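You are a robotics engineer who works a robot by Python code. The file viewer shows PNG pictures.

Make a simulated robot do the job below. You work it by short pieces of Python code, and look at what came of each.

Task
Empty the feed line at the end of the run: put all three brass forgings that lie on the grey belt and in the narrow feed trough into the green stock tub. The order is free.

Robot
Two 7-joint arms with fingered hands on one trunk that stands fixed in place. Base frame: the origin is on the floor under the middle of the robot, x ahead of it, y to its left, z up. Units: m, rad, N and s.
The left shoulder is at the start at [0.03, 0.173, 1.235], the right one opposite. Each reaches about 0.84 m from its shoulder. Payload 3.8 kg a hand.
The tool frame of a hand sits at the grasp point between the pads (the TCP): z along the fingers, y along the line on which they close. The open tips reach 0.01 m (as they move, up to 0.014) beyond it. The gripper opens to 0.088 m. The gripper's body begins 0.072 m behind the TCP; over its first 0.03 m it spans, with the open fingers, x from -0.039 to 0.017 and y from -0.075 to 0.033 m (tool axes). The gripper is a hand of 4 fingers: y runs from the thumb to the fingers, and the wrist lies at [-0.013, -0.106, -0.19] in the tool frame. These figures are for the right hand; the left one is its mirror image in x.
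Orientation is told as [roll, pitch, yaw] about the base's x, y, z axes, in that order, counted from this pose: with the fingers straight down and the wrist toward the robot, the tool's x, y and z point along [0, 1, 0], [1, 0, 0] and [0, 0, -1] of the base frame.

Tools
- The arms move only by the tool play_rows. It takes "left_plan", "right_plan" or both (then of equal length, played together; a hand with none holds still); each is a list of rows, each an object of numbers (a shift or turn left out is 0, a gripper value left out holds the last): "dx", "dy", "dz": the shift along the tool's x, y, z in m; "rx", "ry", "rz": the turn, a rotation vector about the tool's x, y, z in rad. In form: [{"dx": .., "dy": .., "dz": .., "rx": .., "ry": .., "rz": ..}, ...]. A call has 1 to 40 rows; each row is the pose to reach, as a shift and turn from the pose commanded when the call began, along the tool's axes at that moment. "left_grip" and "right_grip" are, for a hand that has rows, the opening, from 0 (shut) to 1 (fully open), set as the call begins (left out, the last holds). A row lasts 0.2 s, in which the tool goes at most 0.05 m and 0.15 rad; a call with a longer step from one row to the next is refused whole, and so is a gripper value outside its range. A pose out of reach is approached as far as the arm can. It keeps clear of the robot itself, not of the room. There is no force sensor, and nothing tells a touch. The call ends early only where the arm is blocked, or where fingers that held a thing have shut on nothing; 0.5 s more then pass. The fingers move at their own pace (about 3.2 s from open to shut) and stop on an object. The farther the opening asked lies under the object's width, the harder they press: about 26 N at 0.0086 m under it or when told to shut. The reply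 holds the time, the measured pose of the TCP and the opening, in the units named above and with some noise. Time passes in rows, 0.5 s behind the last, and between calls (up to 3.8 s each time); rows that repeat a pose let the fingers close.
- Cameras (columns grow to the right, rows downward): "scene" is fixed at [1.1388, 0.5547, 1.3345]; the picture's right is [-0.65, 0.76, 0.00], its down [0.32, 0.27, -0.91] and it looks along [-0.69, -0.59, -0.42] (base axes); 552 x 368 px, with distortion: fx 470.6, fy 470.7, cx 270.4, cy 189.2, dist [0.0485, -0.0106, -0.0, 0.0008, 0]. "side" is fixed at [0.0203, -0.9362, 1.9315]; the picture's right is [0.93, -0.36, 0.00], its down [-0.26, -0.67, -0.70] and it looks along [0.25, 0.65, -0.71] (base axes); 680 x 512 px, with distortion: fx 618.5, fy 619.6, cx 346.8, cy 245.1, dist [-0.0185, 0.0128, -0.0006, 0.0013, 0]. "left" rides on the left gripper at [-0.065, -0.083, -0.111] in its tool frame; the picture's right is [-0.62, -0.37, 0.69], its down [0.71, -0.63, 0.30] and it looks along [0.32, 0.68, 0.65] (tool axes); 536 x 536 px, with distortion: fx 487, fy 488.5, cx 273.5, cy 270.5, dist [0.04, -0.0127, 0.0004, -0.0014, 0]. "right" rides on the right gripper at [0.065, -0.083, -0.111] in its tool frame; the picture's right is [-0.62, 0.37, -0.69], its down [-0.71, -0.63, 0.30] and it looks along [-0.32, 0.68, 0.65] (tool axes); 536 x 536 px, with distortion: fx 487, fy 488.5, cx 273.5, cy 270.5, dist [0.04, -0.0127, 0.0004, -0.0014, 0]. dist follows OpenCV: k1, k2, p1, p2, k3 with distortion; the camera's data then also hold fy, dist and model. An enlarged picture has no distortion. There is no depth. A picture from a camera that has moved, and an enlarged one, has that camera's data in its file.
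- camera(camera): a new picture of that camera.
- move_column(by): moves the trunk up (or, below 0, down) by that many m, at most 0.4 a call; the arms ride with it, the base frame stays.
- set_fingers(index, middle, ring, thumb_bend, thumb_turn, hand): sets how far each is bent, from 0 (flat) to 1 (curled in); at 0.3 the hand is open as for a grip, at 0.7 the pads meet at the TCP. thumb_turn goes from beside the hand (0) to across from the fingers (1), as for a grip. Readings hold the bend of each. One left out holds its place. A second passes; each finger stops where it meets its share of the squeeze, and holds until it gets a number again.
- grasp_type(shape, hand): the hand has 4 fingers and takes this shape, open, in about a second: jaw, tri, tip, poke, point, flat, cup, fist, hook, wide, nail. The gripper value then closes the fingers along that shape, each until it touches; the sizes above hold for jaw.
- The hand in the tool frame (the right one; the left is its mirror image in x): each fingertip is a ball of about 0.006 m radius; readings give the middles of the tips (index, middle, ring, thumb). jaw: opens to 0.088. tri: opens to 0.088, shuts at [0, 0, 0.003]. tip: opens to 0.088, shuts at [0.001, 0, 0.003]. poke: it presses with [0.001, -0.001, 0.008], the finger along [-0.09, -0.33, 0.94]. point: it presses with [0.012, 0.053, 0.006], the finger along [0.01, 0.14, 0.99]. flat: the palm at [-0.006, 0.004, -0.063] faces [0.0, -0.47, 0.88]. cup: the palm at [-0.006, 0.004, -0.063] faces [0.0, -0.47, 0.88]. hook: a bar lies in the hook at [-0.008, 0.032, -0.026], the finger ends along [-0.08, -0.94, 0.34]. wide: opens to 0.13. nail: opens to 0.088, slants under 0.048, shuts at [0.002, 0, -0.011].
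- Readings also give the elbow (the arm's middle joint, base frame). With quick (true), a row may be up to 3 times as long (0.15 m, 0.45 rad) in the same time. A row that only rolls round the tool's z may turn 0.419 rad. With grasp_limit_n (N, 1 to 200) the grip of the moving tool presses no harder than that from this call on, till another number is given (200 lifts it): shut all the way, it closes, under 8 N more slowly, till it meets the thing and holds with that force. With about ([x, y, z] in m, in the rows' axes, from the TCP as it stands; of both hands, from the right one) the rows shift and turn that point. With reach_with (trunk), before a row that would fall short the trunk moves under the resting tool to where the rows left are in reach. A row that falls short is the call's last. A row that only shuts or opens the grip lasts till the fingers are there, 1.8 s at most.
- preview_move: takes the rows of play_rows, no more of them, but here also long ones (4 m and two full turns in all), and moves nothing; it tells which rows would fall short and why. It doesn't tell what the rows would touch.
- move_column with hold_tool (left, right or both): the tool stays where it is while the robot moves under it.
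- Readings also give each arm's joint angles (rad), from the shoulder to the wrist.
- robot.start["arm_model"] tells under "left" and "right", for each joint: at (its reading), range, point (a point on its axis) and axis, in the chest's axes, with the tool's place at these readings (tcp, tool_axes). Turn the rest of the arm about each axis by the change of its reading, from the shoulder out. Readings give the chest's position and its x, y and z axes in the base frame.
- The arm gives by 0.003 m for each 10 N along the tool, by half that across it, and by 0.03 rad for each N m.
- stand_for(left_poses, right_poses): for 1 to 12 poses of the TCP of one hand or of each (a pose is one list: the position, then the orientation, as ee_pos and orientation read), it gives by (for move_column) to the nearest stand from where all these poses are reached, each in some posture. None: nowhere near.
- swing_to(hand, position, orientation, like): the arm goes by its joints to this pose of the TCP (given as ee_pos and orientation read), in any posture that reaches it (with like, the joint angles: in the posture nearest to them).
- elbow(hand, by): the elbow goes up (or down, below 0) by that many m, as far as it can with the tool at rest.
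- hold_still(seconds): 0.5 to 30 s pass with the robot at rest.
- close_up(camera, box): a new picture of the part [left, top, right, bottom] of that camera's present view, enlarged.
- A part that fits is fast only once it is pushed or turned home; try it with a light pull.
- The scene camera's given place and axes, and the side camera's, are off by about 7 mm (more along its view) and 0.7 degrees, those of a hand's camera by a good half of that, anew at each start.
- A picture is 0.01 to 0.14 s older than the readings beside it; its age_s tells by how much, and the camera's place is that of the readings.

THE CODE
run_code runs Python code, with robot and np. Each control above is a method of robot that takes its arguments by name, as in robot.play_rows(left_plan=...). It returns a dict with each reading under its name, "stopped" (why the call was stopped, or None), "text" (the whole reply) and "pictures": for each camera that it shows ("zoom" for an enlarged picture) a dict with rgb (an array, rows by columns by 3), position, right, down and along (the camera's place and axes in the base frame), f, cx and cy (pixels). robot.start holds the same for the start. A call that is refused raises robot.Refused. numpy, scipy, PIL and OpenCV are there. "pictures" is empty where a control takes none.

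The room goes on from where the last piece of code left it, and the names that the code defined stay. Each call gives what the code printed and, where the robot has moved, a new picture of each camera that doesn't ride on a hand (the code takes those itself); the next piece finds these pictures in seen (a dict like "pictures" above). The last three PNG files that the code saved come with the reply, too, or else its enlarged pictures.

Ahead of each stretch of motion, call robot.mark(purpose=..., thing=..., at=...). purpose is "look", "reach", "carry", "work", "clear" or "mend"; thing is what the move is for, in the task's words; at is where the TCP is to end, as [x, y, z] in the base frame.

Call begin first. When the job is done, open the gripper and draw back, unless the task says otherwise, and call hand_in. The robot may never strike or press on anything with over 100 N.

Request:
begin()

```text
The code runs in /workdir/runs/start0.
time_s: 0.0
left_ee_pos: [0.4796, 0.2602, 1.2038]
left_orientation: [0.0, 0.0, 0.004]
left_opening: 0.0877
left_shape: jaw
left_bend: [0.3, 0.3, 0.3, 0.3, 0.97]
left_fingertips: [[-0.0045, 0.0491, 0.0016], [0.0093, 0.0495, 0.0037], [0.023, 0.0499, 0.0002], [0.0, -0.0498, 0.0008]]
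left_joint angles: [0.061, 0.133, -0.054, 2.016, -0.609, 0.356, 0.279]
left_elbow: [0.1057, 0.2852, 1.5295]
right_ee_pos: [0.4814, -0.1567, 1.1092]
right_orientation: [0.0, 0.001, 0.004]
right_opening: 0.0877
right_shape: jaw
right_bend: [0.3, 0.3, 0.3, 0.3, 0.97]
right_fingertips: [[0.005, 0.0486, 0.0018], [-0.0087, 0.0494, 0.0028], [-0.0233, 0.0505, 0.0006], [0.0008, -0.0504, 0.001]]
right_joint angles: [-0.309, 0.387, -0.272, 2.176, -1.798, 0.237, 1.696]
right_elbow: [0.1771, -0.2354, 1.5151]
trunk travel left (down, up): [-0.242, 0.348]
chest position: [0.0005, -0.0005, 1.2347]
chest axes: [[1.0, 0.0004, -0.0002], [-0.0004, 1.0, 0.0], [0.0002, 0.0, 1.0]]
at 0 s; pictures: scene, side
```

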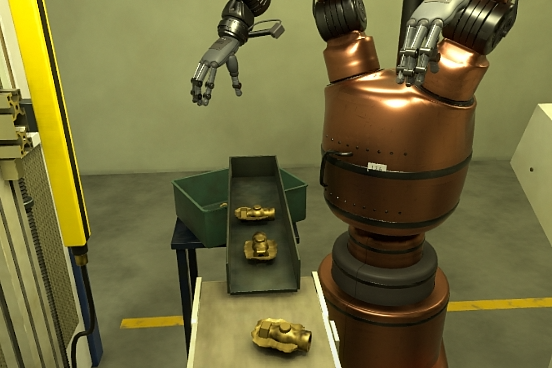

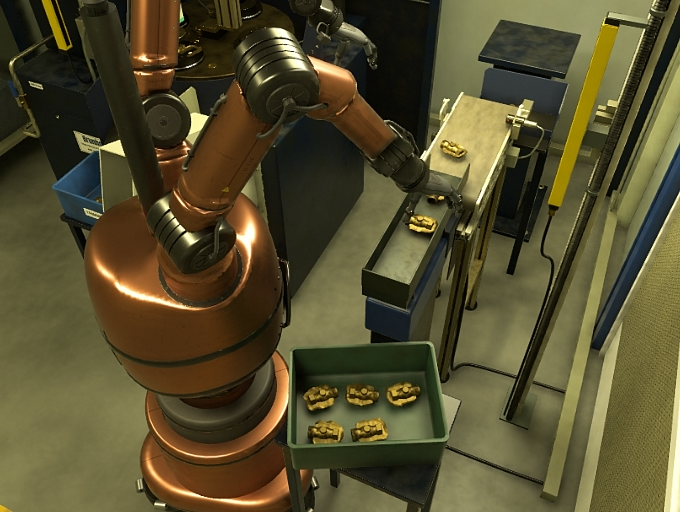

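```python
import numpy as np, cv2
from PIL import Image
print(robot.start.keys())
print(robot.start['arm_model'])
for k,v in robot.start['pictures'].items():
    print(k,{a:(b if a!='rgb' else b.shape) for a,b in v.items()})
def save(p,name): Image.fromarray(np.asarray(p['rgb']).astype('uint8')).save(name)
r=robot.close_up(camera='scene',box=[170,140,370,368]); z1=r['pictures']['zoom']; save(z1,'z1.png')
print({a:(b if a!='rgb' else b.shape) for a,b in z1.items()})
r=robot.close_up(camera='side',box=[340,80,560,330]); z2=r['pictures']['zoom']; save(z2,'z2.png')
r=robot.close_up(camera='side',box=[270,320,480,512]); z3=r['pictures']['zoom']; save(z3,'z3.png')
```

```text
dict_keys(['stopped', 'text', 'time_s', 'left_ee_pos', 'left_orientation', 'left_opening', 'left_shape', 'left_bend', 'left_fingertips', 'left_joint angles', 'left_elbow', 'right_ee_pos', 'right_orientation', 'right_opening', 'right_shape', 'right_bend', 'right_fingertips', 'right_joint angles', 'right_elbow', 'trunk travel left (down, up)', 'chest position', 'chest axes', 'pictures', 'arm_model'])
{'left': {'at': [0.06056, 0.13195, -0.05411, 2.01673, -0.60999, 0.35605, 0.27943], 'range': [[-2.25147, 2.25147], [-1.46608, 2.05949], [-2.56563, 2.56563], [0.03491, 2.56563], [-2.86234, 2.86234], [-2.00713, 2.00713], [-3.00197, 3.00197]], 'point': [[0.0297, 0.1192, -0.1483], [0.0297, 0.1734, 0.0003], [0.0424, 0.207, 0.0901], [0.1069, 0.2876, 0.2939], [0.2054, 0.2907, 0.2691], [0.3738, 0.2717, 0.1584], [0.4159, 0.2718, 0.1025]], 'axis': [[-0.0002, 0.3429, 0.9394], [-0.0604, 0.9377, -0.3423], [-0.131, -0.3474, -0.9285], [-0.1138, 0.9357, -0.334], [-0.832, 0.094, 0.5467], [0.2178, 0.9618, 0.1661], [-0.602, -0.0016, 0.7985]], 'slides': [False, False, False, False, False, False, False], 'tcp': [0.4798, 0.2594, -0.0314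], 'tool_axes': [[-0.0026, 1.0, 0.0], [1.0, 0.0026, 0.0002], [0.0002, 0.0, -1.0]]}, 'right': {'at': [-0.30962, 0.38764, -0.27192, 2.17608, -1.79821, 0.23667, 1.69733], 'range': [[-2.25147, 2.25147], [-1.46608, 2.05949], [-2.56563, 2.56563], [0.03491, 2.56563], [-2.86234, 2.86234], [-2.00713, 2.00713], [-3.00197, 3.00197]], 'point': [[0.0297, -0.1193, -0.1483], [0.0297, -0.1735, 0.0003], [0.0645, -0.1937, 0.0882], [0.1788, -0.236, 0.2815], [0.2615, -0.217, 0.2256], [0.3751, -0.1697, 0.0649], [0.4172, -0.1696, 0.009]], 'axis': [[0.0002, 0.3429, -0.9394], [-0.3048, 0.8947, 0.3266], [0.3598, -0.2093, 0.9093], [-0.0566, 0.9678, 0.2452], [0.5611, 0.234, -0.794], [-0.7918, -0.128, -0.5973], [0.6021, 0.0015, -0.7985]], 'slides': [False, False, False, False, False, False, False], 'tcp': [0.481, -0.1568, -0.1249], 'tool_axes': [[-0.0024, 1.0, 0.0], [1.0, 0.0024, 0.0003], [0.0003, 0.0, -1.0]]}}
scene {'position': array([1.1388, 0.5547, 1.3345]), 'right': array([-0.6519,  0.7583,  0.    ]), 'down': array([ 0.315 ,  0.2708, -0.9097]), 'along': array([-0.6898, -0.593 , -0.4154]), 'f': 470.6, 'cx': 270.4, 'cy': 189.2, 'fy': 470.7, 'dist': array([ 0.0485, -0.0106, -0.    ,  0.0008,  0.    ]), 'model': 'radial', 'age_s': 0.094, 'rgb': (368, 552, 3)}
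right {'position': array([ 0.3984, -0.0899,  1.2206]), 'right': array([ 0.3725, -0.618 ,  0.6924]), 'down': array([-0.6276, -0.7173, -0.3026]), 'along': array([ 0.6836, -0.3218, -0.6551]), 'f': 487.0, 'cx': 273.5, 'cy': 270.5, 'fy': 488.5, 'dist': array([ 0.04  , -0.0127,  0.0004, -0.0014,  0.    ]), 'model': 'radial', 'age_s': 0.077, 'rgb': (536, 536, 3)}
left {'position': array([0.3974, 0.1951, 1.3147]), 'right': array([-0.3662, -0.6219, -0.6921]), 'down': array([-0.6322,  0.7121, -0.3054]), 'along': array([ 0.6829,  0.3257, -0.654 ]), 'f': 487.0, 'cx': 273.5, 'cy': 270.5, 'fy': 488.5, 'dist': array([ 0.04  , -0.0127,  0.0004, -0.0014,  0.    ]), 'model': 'radial', 'age_s': 0.077, 'rgb': (536, 536, 3)}
side {'position': array([ 0.0203, -0.9362,  1.9315]), 'right': array([ 0.9341, -0.357 ,  0.    ]), 'down': array([-0.2551, -0.6676, -0.6995]), 'along': array([ 0.2497,  0.6534, -0.7147]), 'f': 618.5, 'cx': 346.8, 'cy': 245.1, 'fy': 619.6, 'dist': array([-0.0185,  0.0128, -0.0006,  0.0013,  0.    ]), 'model': 'radial', 'age_s': 0.076, 'rgb': (512, 680, 3)}
{'position': array([1.1388, 0.5547, 1.3345]), 'right': array([-0.6519,  0.7583,  0.    ]), 'down': array([ 0.315 ,  0.2708, -0.9097]), 'along': array([-0.6898, -0.593 , -0.4154]), 'f': 772.5, 'cx': 276.6, 'cy': 80.6, 'age_s': 0.094, 'rgb': (372, 552, 3)}
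at 0 s; pictures: z1.png, z2.png, z3.png
```

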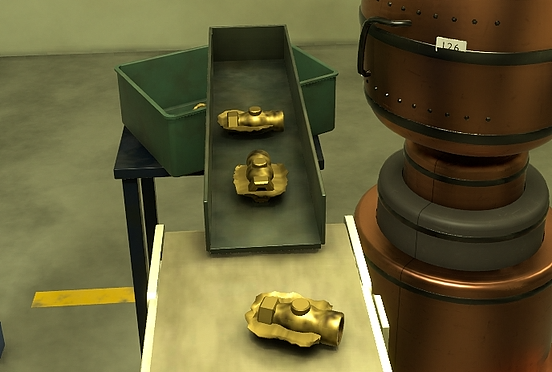

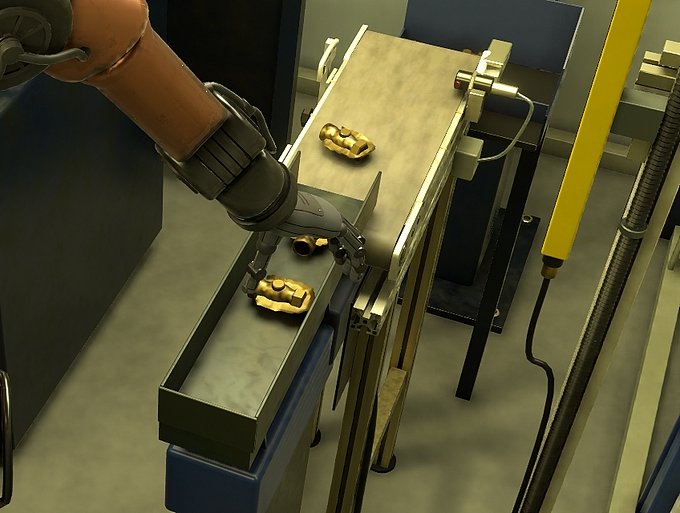

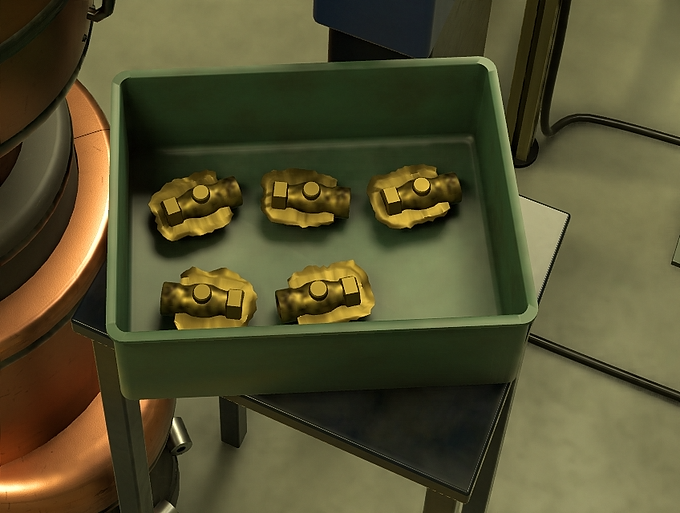

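```python
R0=robot.camera(camera='right')['pictures']['right']; L0=robot.camera(camera='left')['pictures']['left']
save(R0,'r0.png'); save(L0,'l0.png')
r=robot.close_up(camera='scene',box=[210,190,320,300]); z4=r['pictures']['zoom']; save(z4,'z4.png')
print({a:(b if a!='rgb' else b.shape) for a,b in z4.items()})
```

```text
{'position': array([1.1388, 0.5547, 1.3345]), 'right': array([-0.6519,  0.7583,  0.    ]), 'down': array([ 0.315 ,  0.2708, -0.9097]), 'along': array([-0.6898, -0.593 , -0.4154]), 'f': 1597.7, 'cx': 294.2, 'cy': -2.8, 'age_s': 0.094, 'rgb': (372, 552, 3)}
at 0 s; pictures: r0.png, l0.png, z4.png
```

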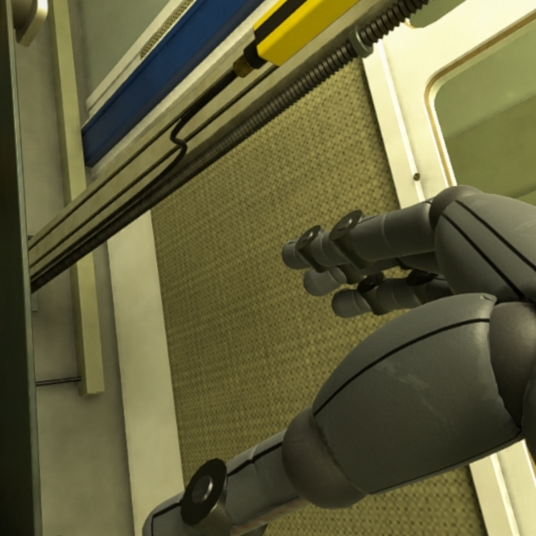

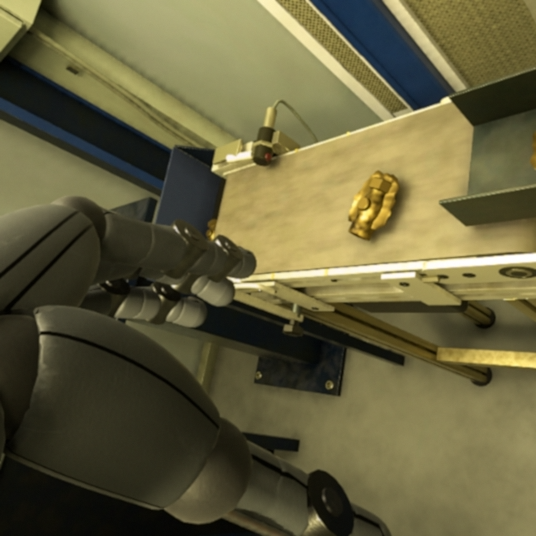

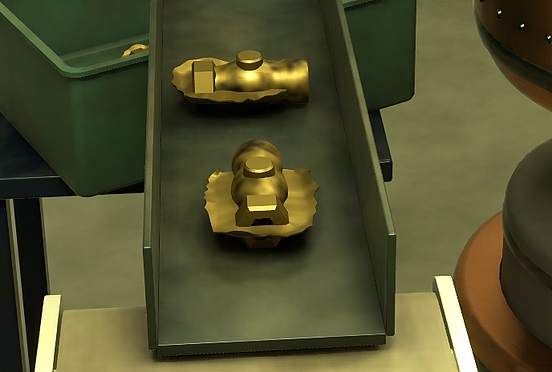

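```python
def zoom(cam,box,name=None):
    p=robot.close_up(camera=cam,box=box)['pictures']['zoom']
    if name: save(p,name)
    return p
def ray(p,uv):
    fx=p['f']; fy=p.get('fy',fx) or fx
    K=np.array([[fx,0,p['cx']],[0,fy,p['cy']],[0,0,1.]])
    d=p.get('dist',None)
    if d is None: x,y=(uv[0]-p['cx'])/fx,(uv[1]-p['cy'])/fy
    else: x,y=cv2.undistortPoints(np.array([[uv]],float),K,np.array(d,float))[0,0]
    v=x*np.array(p['right'])+y*np.array(p['down'])+np.array(p['along'])
    return np.array(p['position'],float),v/np.linalg.norm(v)
def proj(p,X):
    X=np.atleast_2d(X)-p['position']
    c=np.stack([X@p['right'],X@p['down'],X@p['along']],1)
    fx=p['f']; fy=p.get('fy',fx) or fx
    K=np.array([[fx,0,p['cx']],[0,fy,p['cy']],[0,0,1.]])
    d=p.get('dist',None)
    o,_=cv2.projectPoints(c,np.zeros(3),np.zeros(3),K,np.zeros(5) if d is None else np.array(d,float))
    return o[:,0]
def tri(*obs):
    A=np.zeros((3,3));b=np.zeros(3);rs=[]
    for p,uv in obs:
        o,v=ray(p,uv);M=np.eye(3)-np.outer(v,v);A+=M;b+=M@o;rs.append((o,v))
    X=np.linalg.solve(A,b)
    return X,[round(float(np.linalg.norm(np.cross(X-o,v))),4) for o,v in rs]
def onz(p,uv,z):
    o,v=ray(p,uv);return o+v*(z-o[2])/v[2]
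np.set_printoptions(precision=4,suppress=True)
a1=zoom('scene',[235,305,327,367],'a1.png')
a2=zoom('side',[400,105,514,191],'a2.png')
a3=zoom('left',[325,160,420,255],'a3.png')
```

```text
at 0 s; pictures: a1.png, a2.png, a3.png
```

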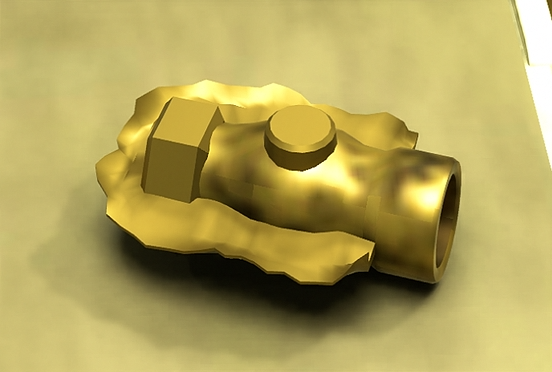

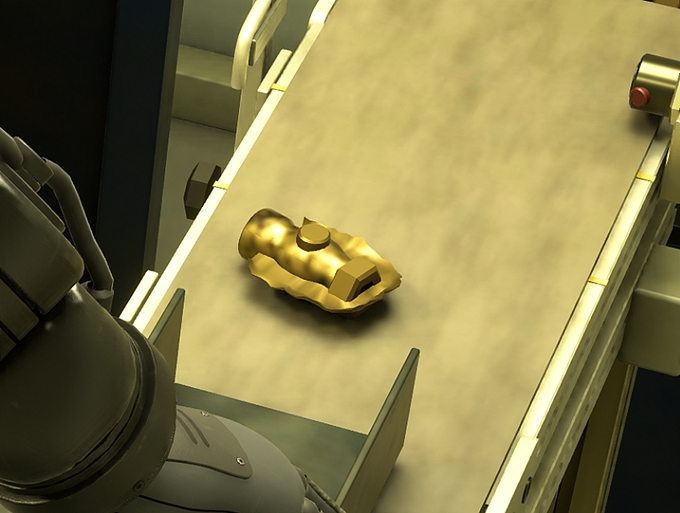

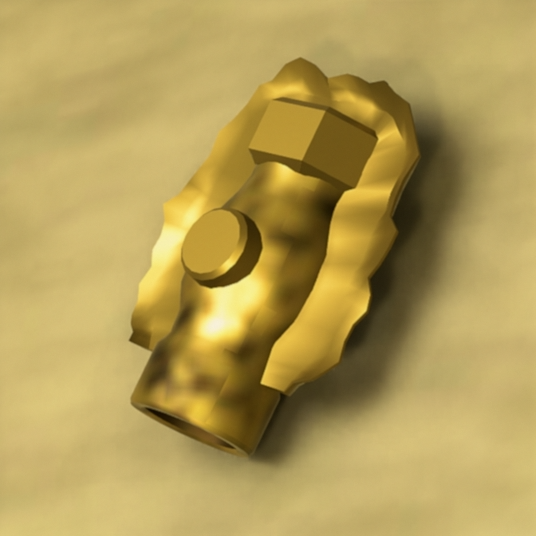

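```python
print('boss',tri((a1,(300,125)),(a2,(313,233)),(a3,(212,242))))
print(tri((a1,(300,125)),(a2,(313,233))),tri((a1,(300,125)),(a3,(212,242))),tri((a2,(313,233)),(a3,(212,242))))
print('hex top',tri((a1,(185,121)),(a2,(357,266)),(a3,(288,131))))
print('mouth',tri((a1,(449,221)),(a3,(190,429))))
print('flash end corners',tri((a1,(418,133)),(a3,(262,384))),tri((a1,(376,242)),(a3,(131,341)),(a2,(305,217))))
b1=zoom('scene',[210,195,302,257],'b1.png')
b2=zoom('side',[370,170,484,256],'b2.png')
b3=zoom('left',[400,50,536,260],'b3.png')
```

```text
boss (array([0.7724, 0.2531, 0.9222]), [0.0092, 0.0112, 0.0026])
(array([0.7721, 0.251 , 0.9226]), [0.0102, 0.0102]) (array([0.7663, 0.2566, 0.9261]), [0.002, 0.002]) (array([0.7874, 0.2582, 0.9075]), [0.0015, 0.0015])
hex top (array([0.7826, 0.2291, 0.9168]), [0.0094, 0.0112, 0.0025])
mouth (array([0.7535, 0.2869, 0.9089]), [0.0021, 0.0021])
flash end corners (array([0.742 , 0.2696, 0.9154]), [0.0023, 0.0023]) (array([0.7815, 0.2794, 0.9115]), [0.0105, 0.0032, 0.0131])
at 0 s; pictures: b1.png, b2.png, b3.png
```

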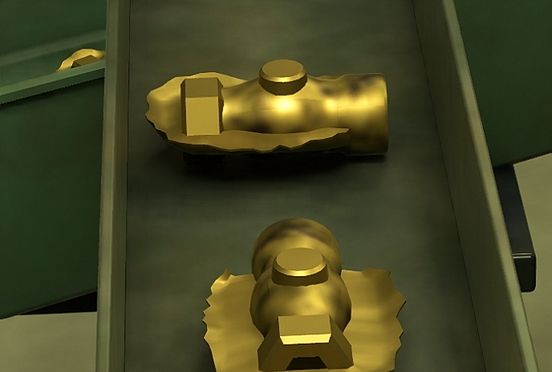

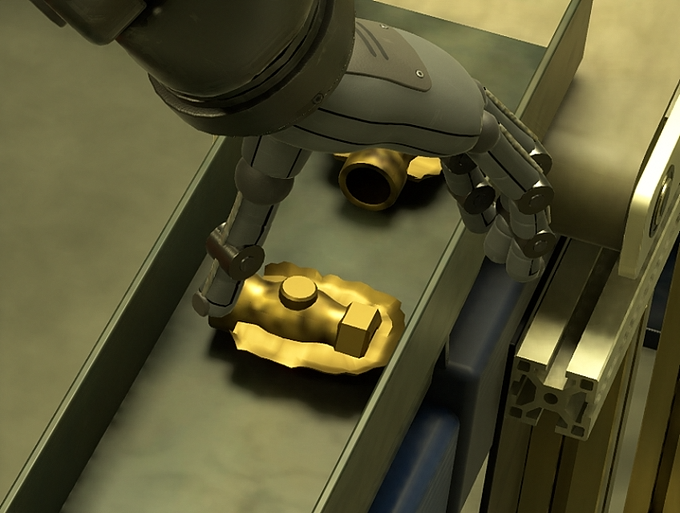

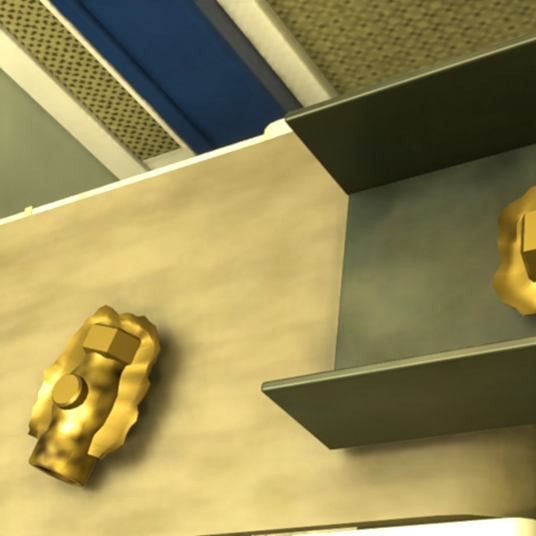

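```python
from scipy.spatial.transform import Rotation as Rot
R0m=np.array([[0,1,0],[1,0,0],[0,0,-1.]]).T
def Rof(o): return Rot.from_euler('xyz',o).as_matrix()@R0m
def oOf(R): return Rot.from_matrix(R@R0m.T).as_euler('xyz')
st=robot.start
def tips(s,h): return np.array(s[h+'_ee_pos'])+np.array(s[h+'_fingertips'])@Rof(s[h+'_orientation']).T
def draw(p,pts,name,r=3,col=(255,0,0)):
    im=np.ascontiguousarray(np.asarray(p['rgb']).astype('uint8')).copy()
    for u,v in proj(p,pts): 
        if abs(u)<5000 and abs(v)<5000: cv2.circle(im,(int(round(u)),int(round(v))),r,col,1)
    Image.fromarray(im).save(name)
c1=zoom('scene',[170,55,262,117]); draw(c1,tips(st,'right'),'c1.png'); print(proj(c1,tips(st,'right')))
c2=zoom('scene',[375,40,467,102]); draw(c2,tips(st,'left'),'c2.png'); print(proj(c2,tips(st,'left')))
draw(b2,tips(st,'right'),'c3.png'); print(proj(b2,tips(st,'right')))
```

```text
[[181.8114 269.5081]
 [152.4579 266.4195]
 [120.456  253.6811]
 [383.4781 213.4327]]
[[120.2253 228.9523]
 [173.8509 246.4646]
 [231.4418 239.3325]
 [319.0831 167.9934]]
[[449.8341 215.3078]
 [470.8902 242.8776]
 [495.5355 265.1687]
 [184.5731 294.9321]]
at 0 s; pictures: c1.png, c2.png, c3.png
```

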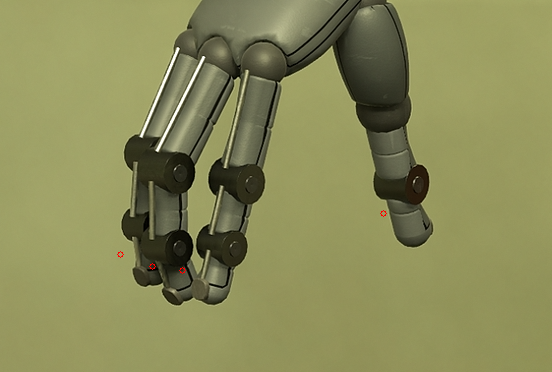

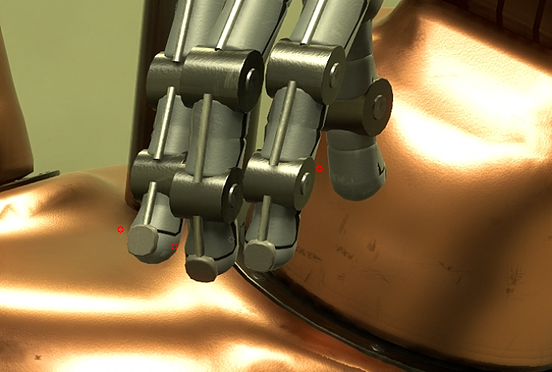

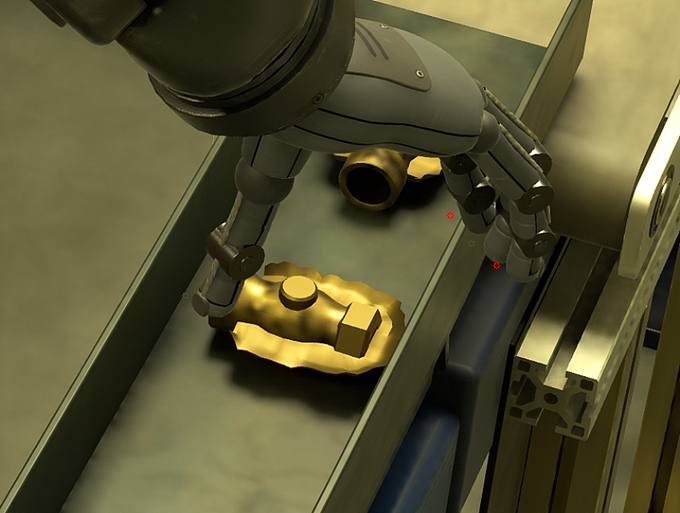

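```python
c4=zoom('side',[300,0,414,86]); draw(c4,tips(st,'left'),'c4.png'); print(proj(c4,tips(st,'left')))
draw(L0,tips(st,'left'),'c5.png'); print(proj(L0,tips(st,'left')))
draw(R0,tips(st,'right'),'c6.png'); print(proj(R0,tips(st,'right')))
```

```text
[[407.0925 387.7403]
 [394.3693 375.5944]
 [382.2114 350.7327]
 [163.2493 427.9747]]
[[252.1129 256.1714]
 [234.1022 283.1187]
 [206.3728 304.6017]
 [379.4553 524.6688]]
[[296.4538 259.5619]
 [316.5502 284.6018]
 [343.2804 307.2274]
 [169.2153 528.0996]]
at 0 s; pictures: c4.png, c5.png, c6.png
```

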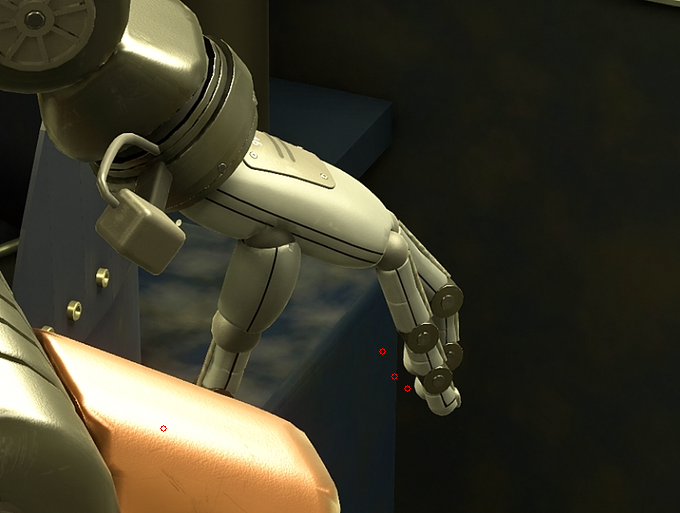

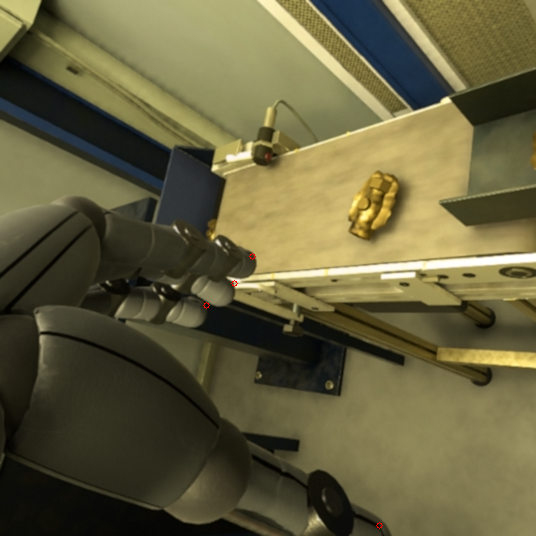

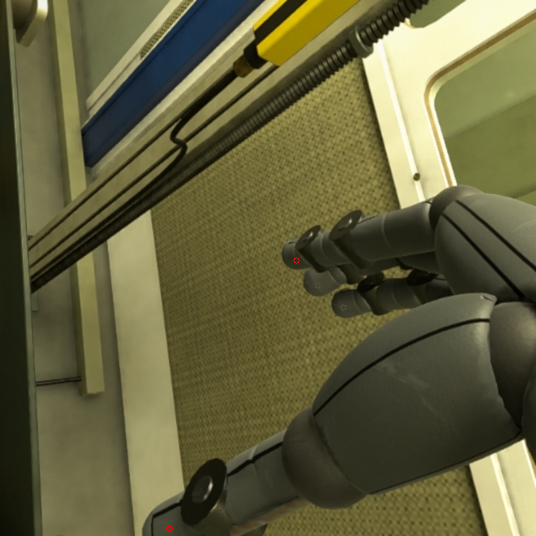

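```python
d1=zoom('scene',[218,240,310,302],'d1.png')
d2=zoom('scene',[218,145,310,207],'d2.png')
d3=zoom('side',[340,240,454,326],'d3.png')
```

```text
at 0 s; pictures: d1.png, d2.png, d3.png
```

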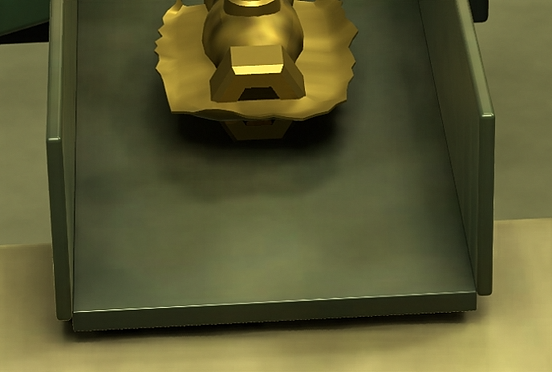

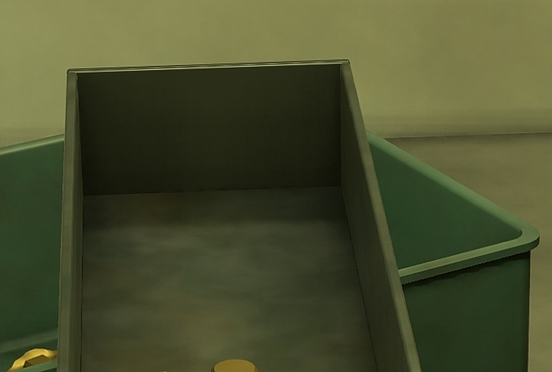

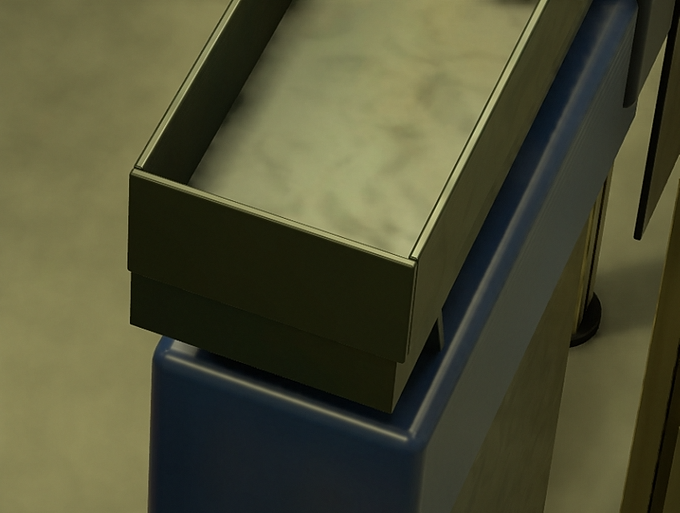

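```python
e1=zoom('scene',[160,160,290,255],'e1.png')
e2=zoom('side',[275,335,460,475],'e2.png')
e3=zoom('scene',[215,215,307,277],'e3.png')
```

```text
at 0 s; pictures: e1.png, e2.png, e3.png
```

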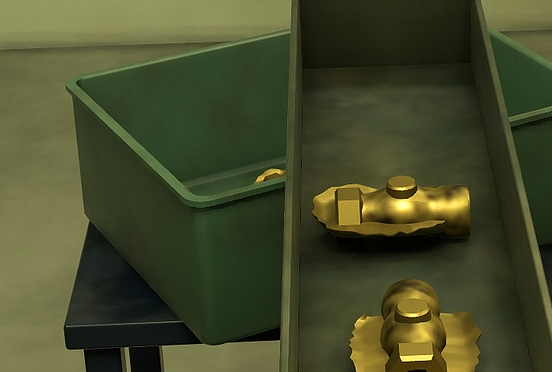

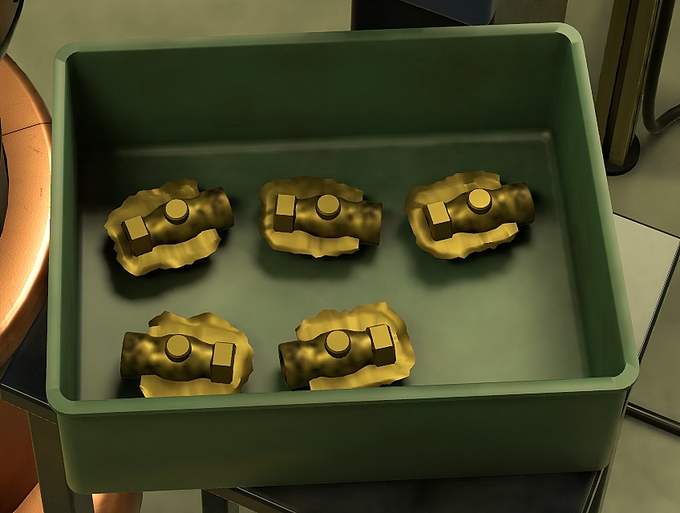

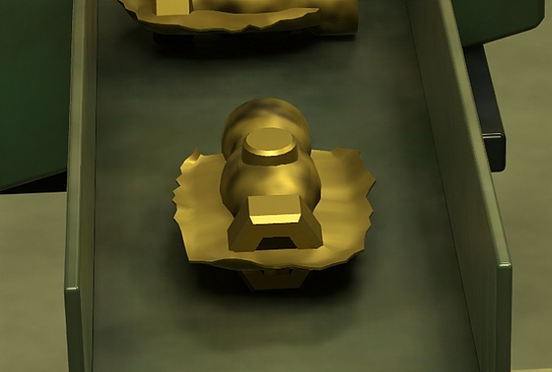

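```python
from scipy.optimize import least_squares
for p in (a1,b1,c1,c2,d1,d2,e1,e3,z1,z4): p['cam']='scene'
for p in (a2,b2,c4,d3,e2,z2,z3): p['cam']='side'
for p in (a3,b3,L0): p['cam']='left'
R0['cam']='right'
tr,tl=tips(st,'right'),tips(st,'left')
known=[(c1,(211,288),tr[0]),(c1,(181,286),tr[1]),(c1,(149,272),tr[2]),(c1,(413,231),tr[3]),
 (c2,(154,241),tl[0]),(c2,(211,257),tl[1]),(c2,(270,248),tl[2]),(c2,(356,178),tl[3]),
 (b2,(479,218),tr[0]),(b2,(500,246),tr[1]),(b2,(525,266),tr[2]),(b2,(214,298),tr[3]),
 (c4,(443,399),tl[0]),(c4,(429,386),tl[1]),(c4,(417,361),tl[2]),
 (L0,(241,264),tl[0]),(L0,(220,292),tl[1]),(L0,(193,313),tl[2]),
 (R0,(296,255),tr[0]),(R0,(318,281),tr[1]),(R0,(345,303),tr[2])]
pts={'bossA':[(a1,(300,125)),(a2,(313,233)),(a3,(212,242))],
'hexA':[(a1,(185,121)),(a2,(357,266)),(a3,(288,131))],
'flA':[(a1,(376,242)),(a3,(131,341)),(a2,(305,217))],
'flA2':[(a1,(418,133)),(a3,(262,384))],
'mouthA':[(a1,(449,221)),(a3,(190,429))],
'wn0':[(d1,(487,115)),(a2,(181,290)),(b3,(264,387))],
'wf0':[(d1,(53,139)),(a2,(416,350)),(b3,(287,117))],
'wn1':[(d2,(346,61)),(d3,(133,171))],
'wf1':[(d2,(69,70)),(d3,(413,262))],
'ff0':[(d1,(74,312)),(b3,(348,194))],
'bossC':[(b1,(283,70)),(b2,(298,288))],
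'hexC':[(b1,(201,87)),(b2,(361,316))],
'tub1':[(e1,(70,84)),(e2,(632,380))],'tub2':[(e1,(195,202)),(e2,(572,31))],'tub3':[(d2,(533,236)),(e2,(63,50))]}
cams=['scene','side','left','right']
corr={c:np.zeros(6) for c in cams}
def cp(p,cr=None):
    c=(cr or corr)[p['cam']]
    A=np.stack([p['right'],p['down'],p['along']],1)
    B=A@Rot.from_rotvec(c[3:]).as_matrix()
    q=dict(p); q['position']=p['position']+A@c[:3]; q['right'],q['down'],q['along']=B.T
    return q
def perp(p,uv,X):
    o,v=ray(p,uv); d=X-o; e=d-v*(d@v); return np.array([e@p['right'],e@p['down']])
def BA():
    global corr,P
    names=list(pts)
    x0=np.concatenate([np.zeros(24)]+[tri(*pts[n])[0] for n in names])
    def f(x):
        cr={c:x[6*i:6*i+6] for i,c in enumerate(cams)}; r=[]
        for c in cams:
            s=1 if c in('scene','side') else .6
            r+=list(cr[c]/(s*np.array([.005,.005,.009,.009,.009,.009])))
        for p,uv,X in known: r+=list(perp(cp(p,cr),uv,X)/.0015)
        for i,n in enumerate(names):
            for p,uv in pts[n]: r+=list(perp(cp(p,cr),uv,x[24+3*i:27+3*i])/(.003 if n.startswith('tub') else .0007))
        return np.array(r)
    s=least_squares(f,x0)
    corr={c:s.x[6*i:6*i+6] for i,c in enumerate(cams)}
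    P={n:s.x[24+3*i:27+3*i] for i,n in enumerate(names)}
    print(s.cost,corr)
    for n in names: print(n,P[n],tri(*[(cp(p),uv) for p,uv in pts[n]])[1])
BA()
```

```text
8.484209604986841 {'scene': array([-0.0013, -0.0007,  0.0031,  0.0054, -0.0099,  0.0042]), 'side': array([ 0.0003,  0.0029, -0.0092,  0.0028, -0.0093, -0.0018]), 'left': array([ 0.004 , -0.0025,  0.0007,  0.0029,  0.0034,  0.0008]), 'right': array([-0.0002,  0.0013,  0.0005, -0.0008, -0.0002,  0.0002])}
bossA [0.765  0.248  0.9261] [0.0005, 0.0006, 0.0002]
hexA [0.7754 0.2243 0.9208] [0.0005, 0.0004, 0.0003]
flA [0.7741 0.2743 0.9153] [0.0009, 0.0002, 0.001]
flA2 [0.7411 0.2609 0.9155] [0.0002, 0.0002]
mouthA [0.7526 0.2781 0.9089] [0.0001, 0.0001]
wn0 [0.6689 0.1952 0.9568] [0.0001, 0.0001, 0.0001]
wf0 [0.7447 0.1217 0.9566] [0.0002, 0.0003, 0.0001]
wn1 [ 0.3558 -0.1178  0.9572] [0.0001, 0.0001]
wf1 [ 0.4318 -0.1928  0.9573] [0.0, 0.0]
ff0 [0.7428 0.1234 0.9056] [0.0002, 0.0002]
bossC [0.55   0.0017 0.9357] [0.0001, 0.0001]
hexC [ 0.5687 -0.0169  0.9308] [0.0003, 0.0003]
tub1 [ 0.3977 -0.4689  0.8073] [0.0007, 0.0007]
tub2 [ 0.467  -0.2543  0.8089] [0.0, 0.0]
tub3 [ 0.1746 -0.1599  0.8106] [0.0001, 0.0001]
at 0 s; pictures: none, as the robot has not moved
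```

```python
# tub floor height
for z in (0.68,0.69,0.70,0.71,0.72,0.73,0.74):
    b=[onz(cp(e2),uv,z+.03) for uv in [(177,209),(328,204),(479,198),(178,345),(337,341)]]
    h=[onz(cp(e2),uv,z+.025) for uv in [(134,228),(285,205),(437,212),(224,355),(381,337)]]
    print(z,onz(cp(e1),(213,343),z),onz(cp(e2),(603,468),z),onz(cp(e1),(86,215),z),onz(cp(e2),(548,135),z),np.mean([np.linalg.norm((x-y)[:2]) for x,y in zip(b,h)]))
print(np.linalg.norm((P['bossA']-P['hexA'])[:2]),np.linalg.norm((P['bossC']-P['hexC'])[:2]))
print('table corner',tri((cp(e1),(65,326)),(cp(z3),(570,213))))
def top(p,c,z,half,name=None,ang=0,n=600,grid=0.01):
    q=cp(p); s=np.linspace(-half,half,n)
    U,V=np.meshgrid(s,-s)
    ex=np.array([np.cos(ang),np.sin(ang),0]);ey=np.array([-np.sin(ang),np.cos(ang),0])
    X=np.array([c[0],c[1],z])+U.reshape(-1,1)*ex+V.reshape(-1,1)*ey
    uv=proj(q,X).reshape(n,n,2).astype('float32')
    im=cv2.remap(np.asarray(p['rgb']).astype('uint8'),uv[...,0],uv[...,1],cv2.INTER_LINEAR)
    ov=im.copy()
    k=int(half/grid)
    for i in range(-k,k+1):
        a=int(round((i*grid+half)/(2*half)*(n-1))); col=(255,0,0) if i==0 else (255,255,255)
        cv2.line(ov,(a,0),(a,n),col,1);cv2.line(ov,(0,a),(n,a),col,1)
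    im=cv2.addWeighted(im,.7,ov,.3,0)
    if name: Image.fromarray(im).save(name)
    return im
angA=np.arctan2(*(P['hexA']-P['mouthA'])[[1,0]]);print(np.degrees(angA))
Image.fromarray(np.hstack([top(p,P['bossA'],0.911,0.06,ang=angA,n=480) for p in (a1,a2,a3)])).save('t1.png')
P['bossB']=onz(cp(e3),(268,140),0.9357);P['hexB']=onz(cp(e3),(274,205),0.9307);print(P['bossB'],P['hexB'],onz(cp(b2),(368,185),0.9185))
Image.fromarray(np.hstack([top(e3,P['bossB'],0.9205,0.06,ang=np.pi/4,n=480),top(b1,P['bossC'],0.9205,0.06,ang=-np.pi/4,n=480),top(b2,P['bossC'],0.9205,0.06,ang=-np.pi/4,n=480)])).save('t2.png')
```

```text
0.68 [ 0.4359 -0.2836  0.68  ] [ 0.4005 -0.4588  0.68  ] [ 0.3717 -0.5     0.68  ] [ 0.468  -0.2438  0.68  ] 0.02719143448081871
0.69 [ 0.4466 -0.2709  0.69  ] [ 0.3975 -0.4627  0.69  ] [ 0.3834 -0.4839  0.69  ] [ 0.4644 -0.2494  0.69  ] 0.026967432882188176
0.7 [ 0.4574 -0.2581  0.7   ] [ 0.3944 -0.4665  0.7   ] [ 0.3952 -0.4678  0.7   ] [ 0.4608 -0.255   0.7   ] 0.026743450756663324
0.71 [ 0.4681 -0.2453  0.71  ] [ 0.3914 -0.4704  0.71  ] [ 0.4069 -0.4518  0.71  ] [ 0.4572 -0.2605  0.71  ] 0.026519488597701583
0.72 [ 0.4788 -0.2325  0.72  ] [ 0.3883 -0.4743  0.72  ] [ 0.4186 -0.4357  0.72  ] [ 0.4536 -0.2661  0.72  ] 0.026295546915539043
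0.73 [ 0.4895 -0.2198  0.73  ] [ 0.3853 -0.4781  0.73  ] [ 0.4303 -0.4196  0.73  ] [ 0.45   -0.2717  0.73  ] 0.026071626237908197
0.74 [ 0.5003 -0.207   0.74  ] [ 0.3822 -0.482   0.74  ] [ 0.442  -0.4035  0.74  ] [ 0.4464 -0.2773  0.74  ] 0.02584772711079254
0.025894223618893545 0.026461574710087362
table corner (array([ 0.5067, -0.3507,  0.6996]), [0.0002, 0.0002])
-66.97923096224802
[0.6352 0.0857 0.9357] [0.6537 0.1046 0.9307] [0.6131 0.0646 0.9185]
at 0 s; pictures: t1.png, t2.png
```

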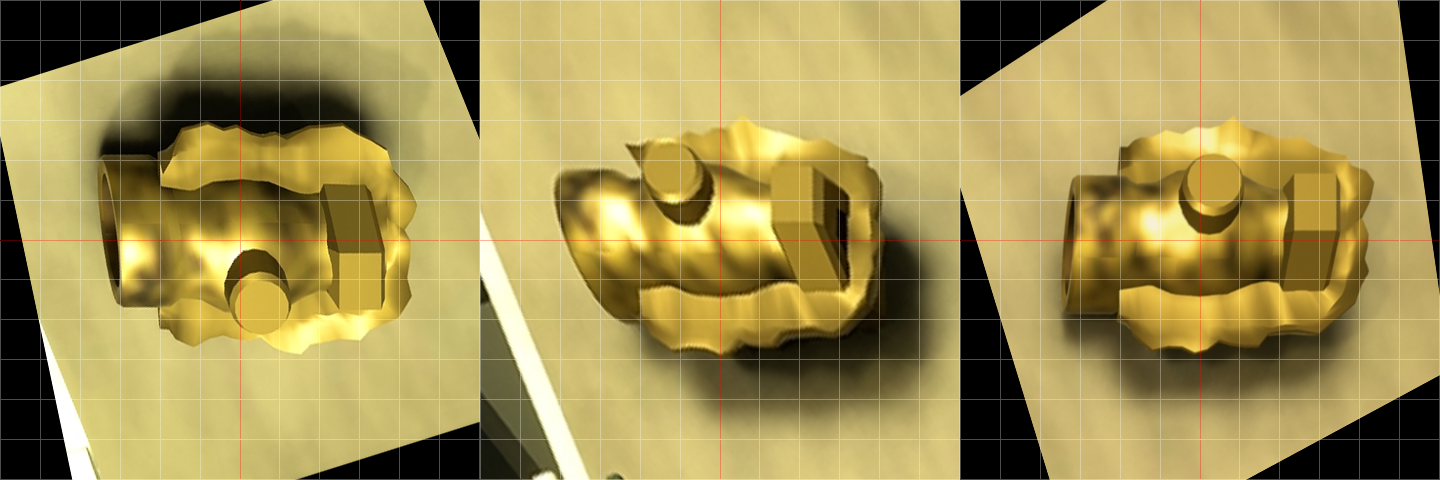

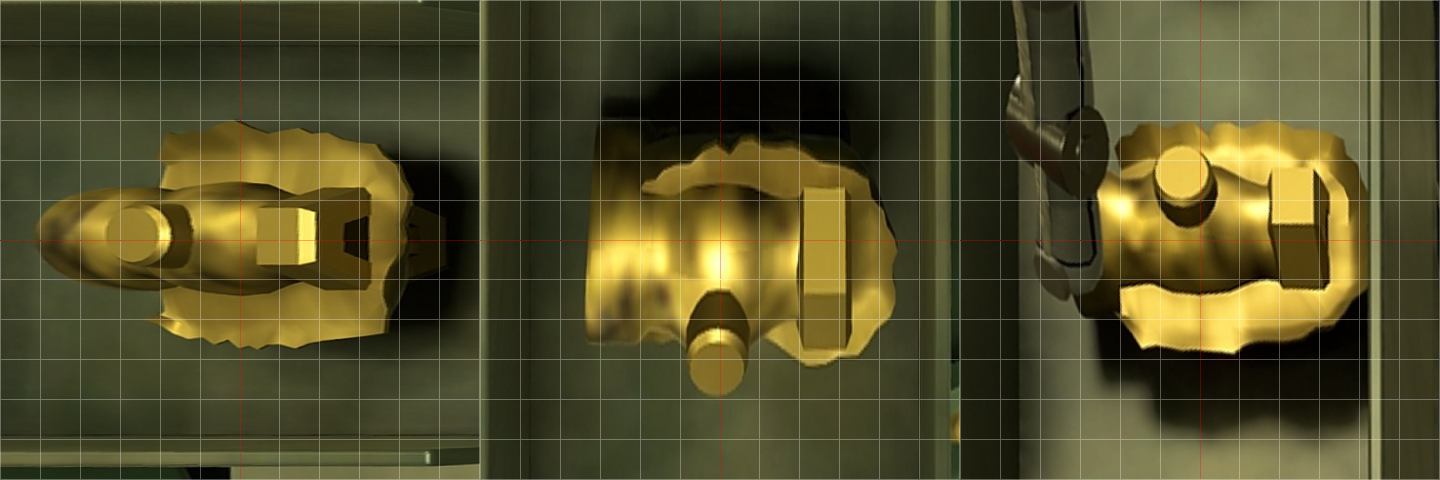

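```python
tc=(P['tub1']+P['tub3'])/2; ta=np.arctan2(*(P['tub2']-P['tub3'])[[1,0]]);print(tc,np.degrees(ta))
Image.fromarray(np.hstack([top(e2,tc,0.719,0.18,ang=ta,n=720,grid=0.02),top(e2,tc,0.809,0.18,ang=ta,n=720,grid=0.02)])).save('t1.png')
Rr=Rof(st['right_orientation']);pr=np.array(st['right_ee_pos'])
# finger outline in the tool's y-z plane (index plane x=0.005) from the scene and side cameras
def planeview(p,R,o,x,name=None,n=600):
    q=cp(p); ys=np.linspace(-0.16,0.08,n); zs=np.linspace(-0.22,0.02,n)
    Y,Z=np.meshgrid(ys,zs); X=o+np.stack([np.full(n*n,x),Y.ravel(),Z.ravel()],1)@R.T
    uv=proj(q,X).reshape(n,n,2).astype('float32')
    im=cv2.remap(np.asarray(p['rgb']).astype('uint8'),uv[...,0],uv[...,1],cv2.INTER_LINEAR)
    ov=im.copy()
    for i in range(25):
        a=int(round(i/24*(n-1)))
        cv2.line(ov,(a,0),(a,n),(255,0,0) if i==16 else (255,255,255),1);cv2.line(ov,(0,a),(n,a),(255,0,0) if i==22 else (255,255,255),1)
    return cv2.addWeighted(im,.8,ov,.2,0)
h1=zoom('side',[360,115,490,225]);h1['cam']='side'
h2=zoom('scene',[170,0,320,115]);h2['cam']='scene'
Image.fromarray(np.hstack([planeview(h1,Rr,pr,-0.01,n=720),planeview(h2,Rr,pr,0.004,n=720)])).save('t2.png')
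```

```text
[ 0.2861 -0.3144  0.809 ] -17.891599294592343
at 0 s; pictures: t1.png, t2.png
```

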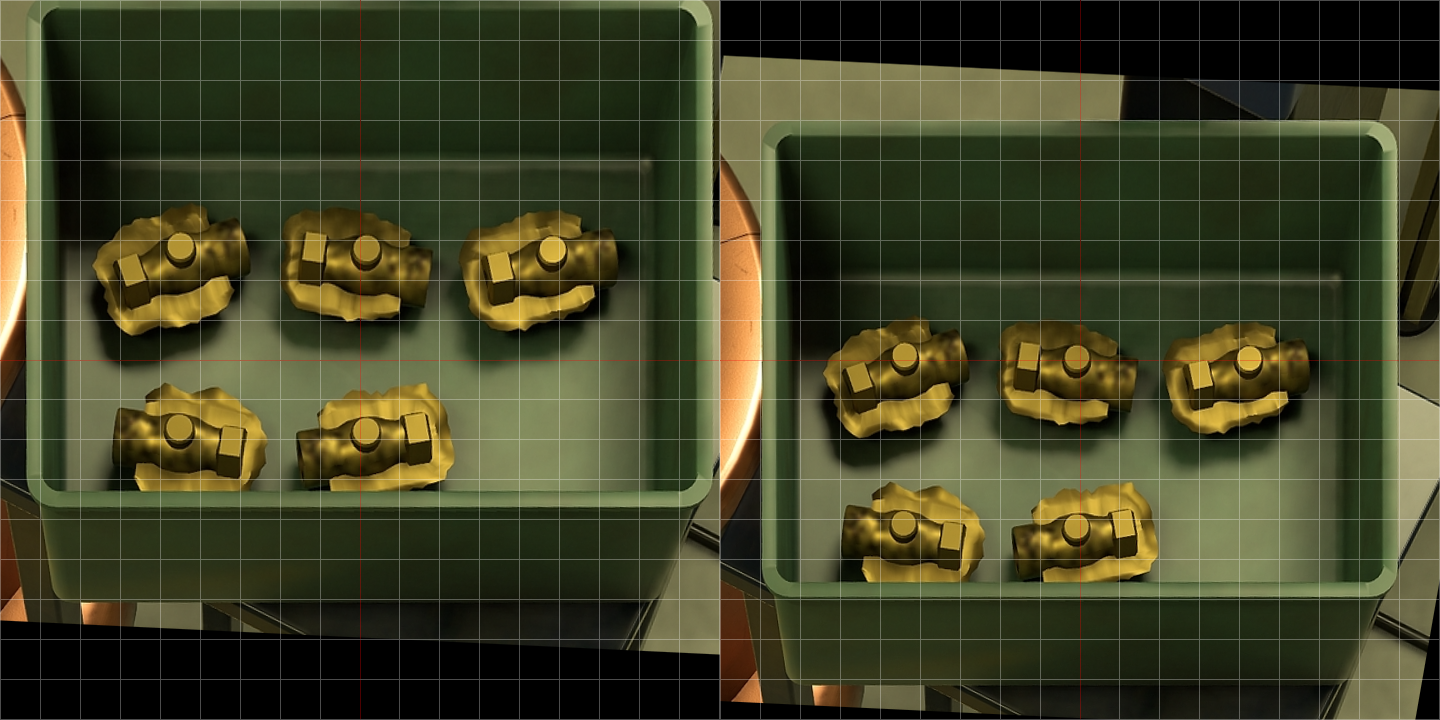

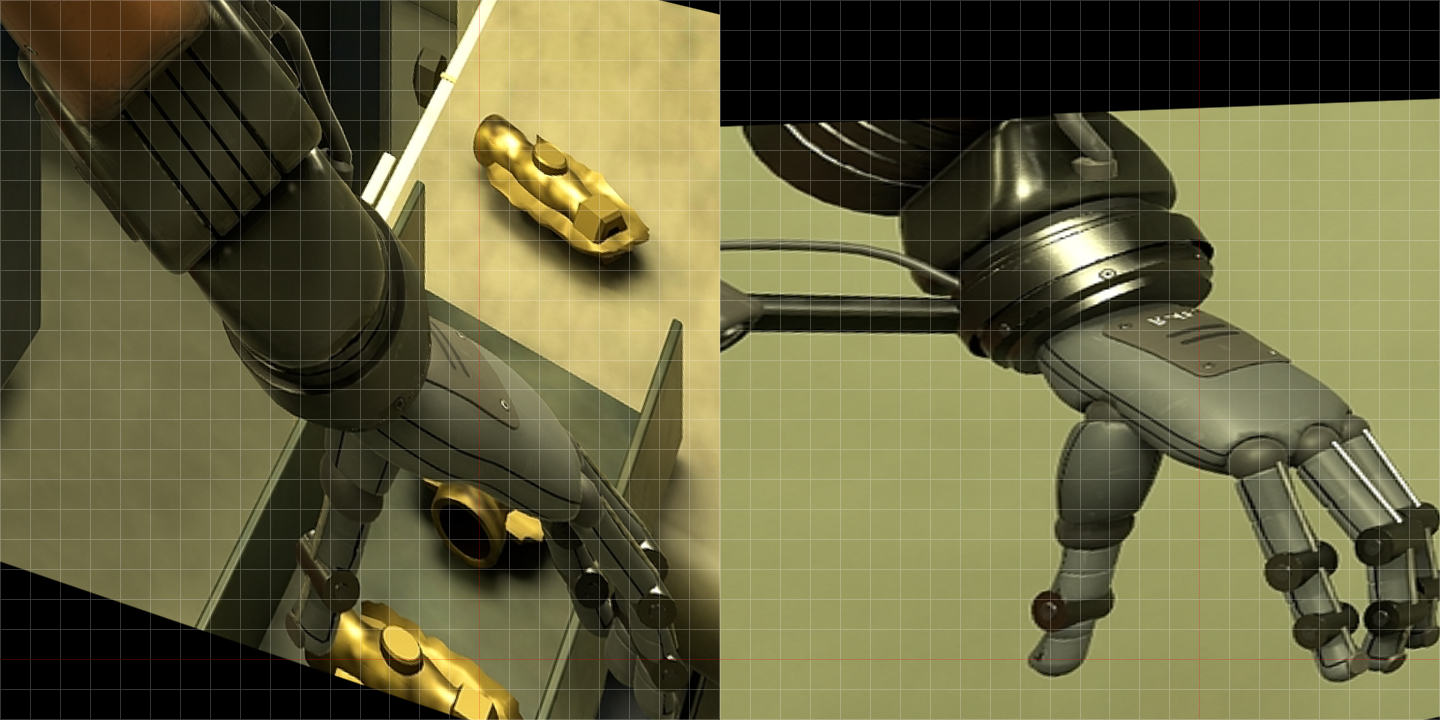

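```python
eu=np.array([np.cos(ta),np.sin(ta),0]);ev=np.array([-np.sin(ta),np.cos(ta),0])
def tub(u,v,z): return np.array([tc[0],tc[1],z])+u*eu+v*ev
def Ryt(yaw,tilt=0,side=0):
    # tilt>0: fingers lean forward (away from the wrist)
    return Rot.from_euler('z',yaw,degrees=True).as_matrix()@Rot.from_euler('y',-tilt,degrees=True).as_matrix()@Rot.from_euler('x',side,degrees=True).as_matrix()@R0m
def sf(h,poses):
    r=robot.stand_for(**{h+'_poses':[[float(a) for a in list(p)+list(oOf(R))] for p,R in poses]})
    return r
r=sf('left',[(np.array([0.767,0.243,0.905]),Ryt(23))]);print(r)
for t in (10,20): print(t,sf('left',[(np.array([0.767,0.243,0.905]),Ryt(23,t))])['text'])
for t in (0,30,60): print('rightA',t,sf('right',[(np.array([0.767,0.243,0.905]),Ryt(23,t))])['text'])
for y in (-45,45,135): 
    for h in ('left','right'): print('B',h,y,sf(h,[(np.array([0.638,0.088,0.914]),Ryt(y))])['text'])
print('C',sf('right',[(np.array([0.553,0,0.914]),Ryt(45))])['text'])
for u in (-0.09,0,0.095):
    for y in (-18,-63,-108):
        print('tub left',u,y,sf('left',[(tub(u,0,0.735),Ryt(y))])['text'])
```

```text
{'stopped': None, 'text': 'by: None', 'by': None, 'pictures': {}}
10 by: None
20 by: -0.2
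rightA 0 by: None
rightA 30 by: None
rightA 60 by: None
B left -45 by: -0.1
B right -45 by: None
B left 45 by: -0.1
B right 45 by: -0.1
B left 135 by: None
B right 135 by: None
C by: 0.0
tub left -0.09 -18 by: -0.1
tub left -0.09 -63 by: 0.0
tub left -0.09 -108 by: -0.1
tub left 0 -18 by: -0.2
tub left 0 -63 by: -0.1
tub left 0 -108 by: -0.2
tub left 0.095 -18 by: -0.2
tub left 0.095 -63 by: -0.2
tub left 0.095 -108 by: None
at 0 s; pictures: scene, side
```

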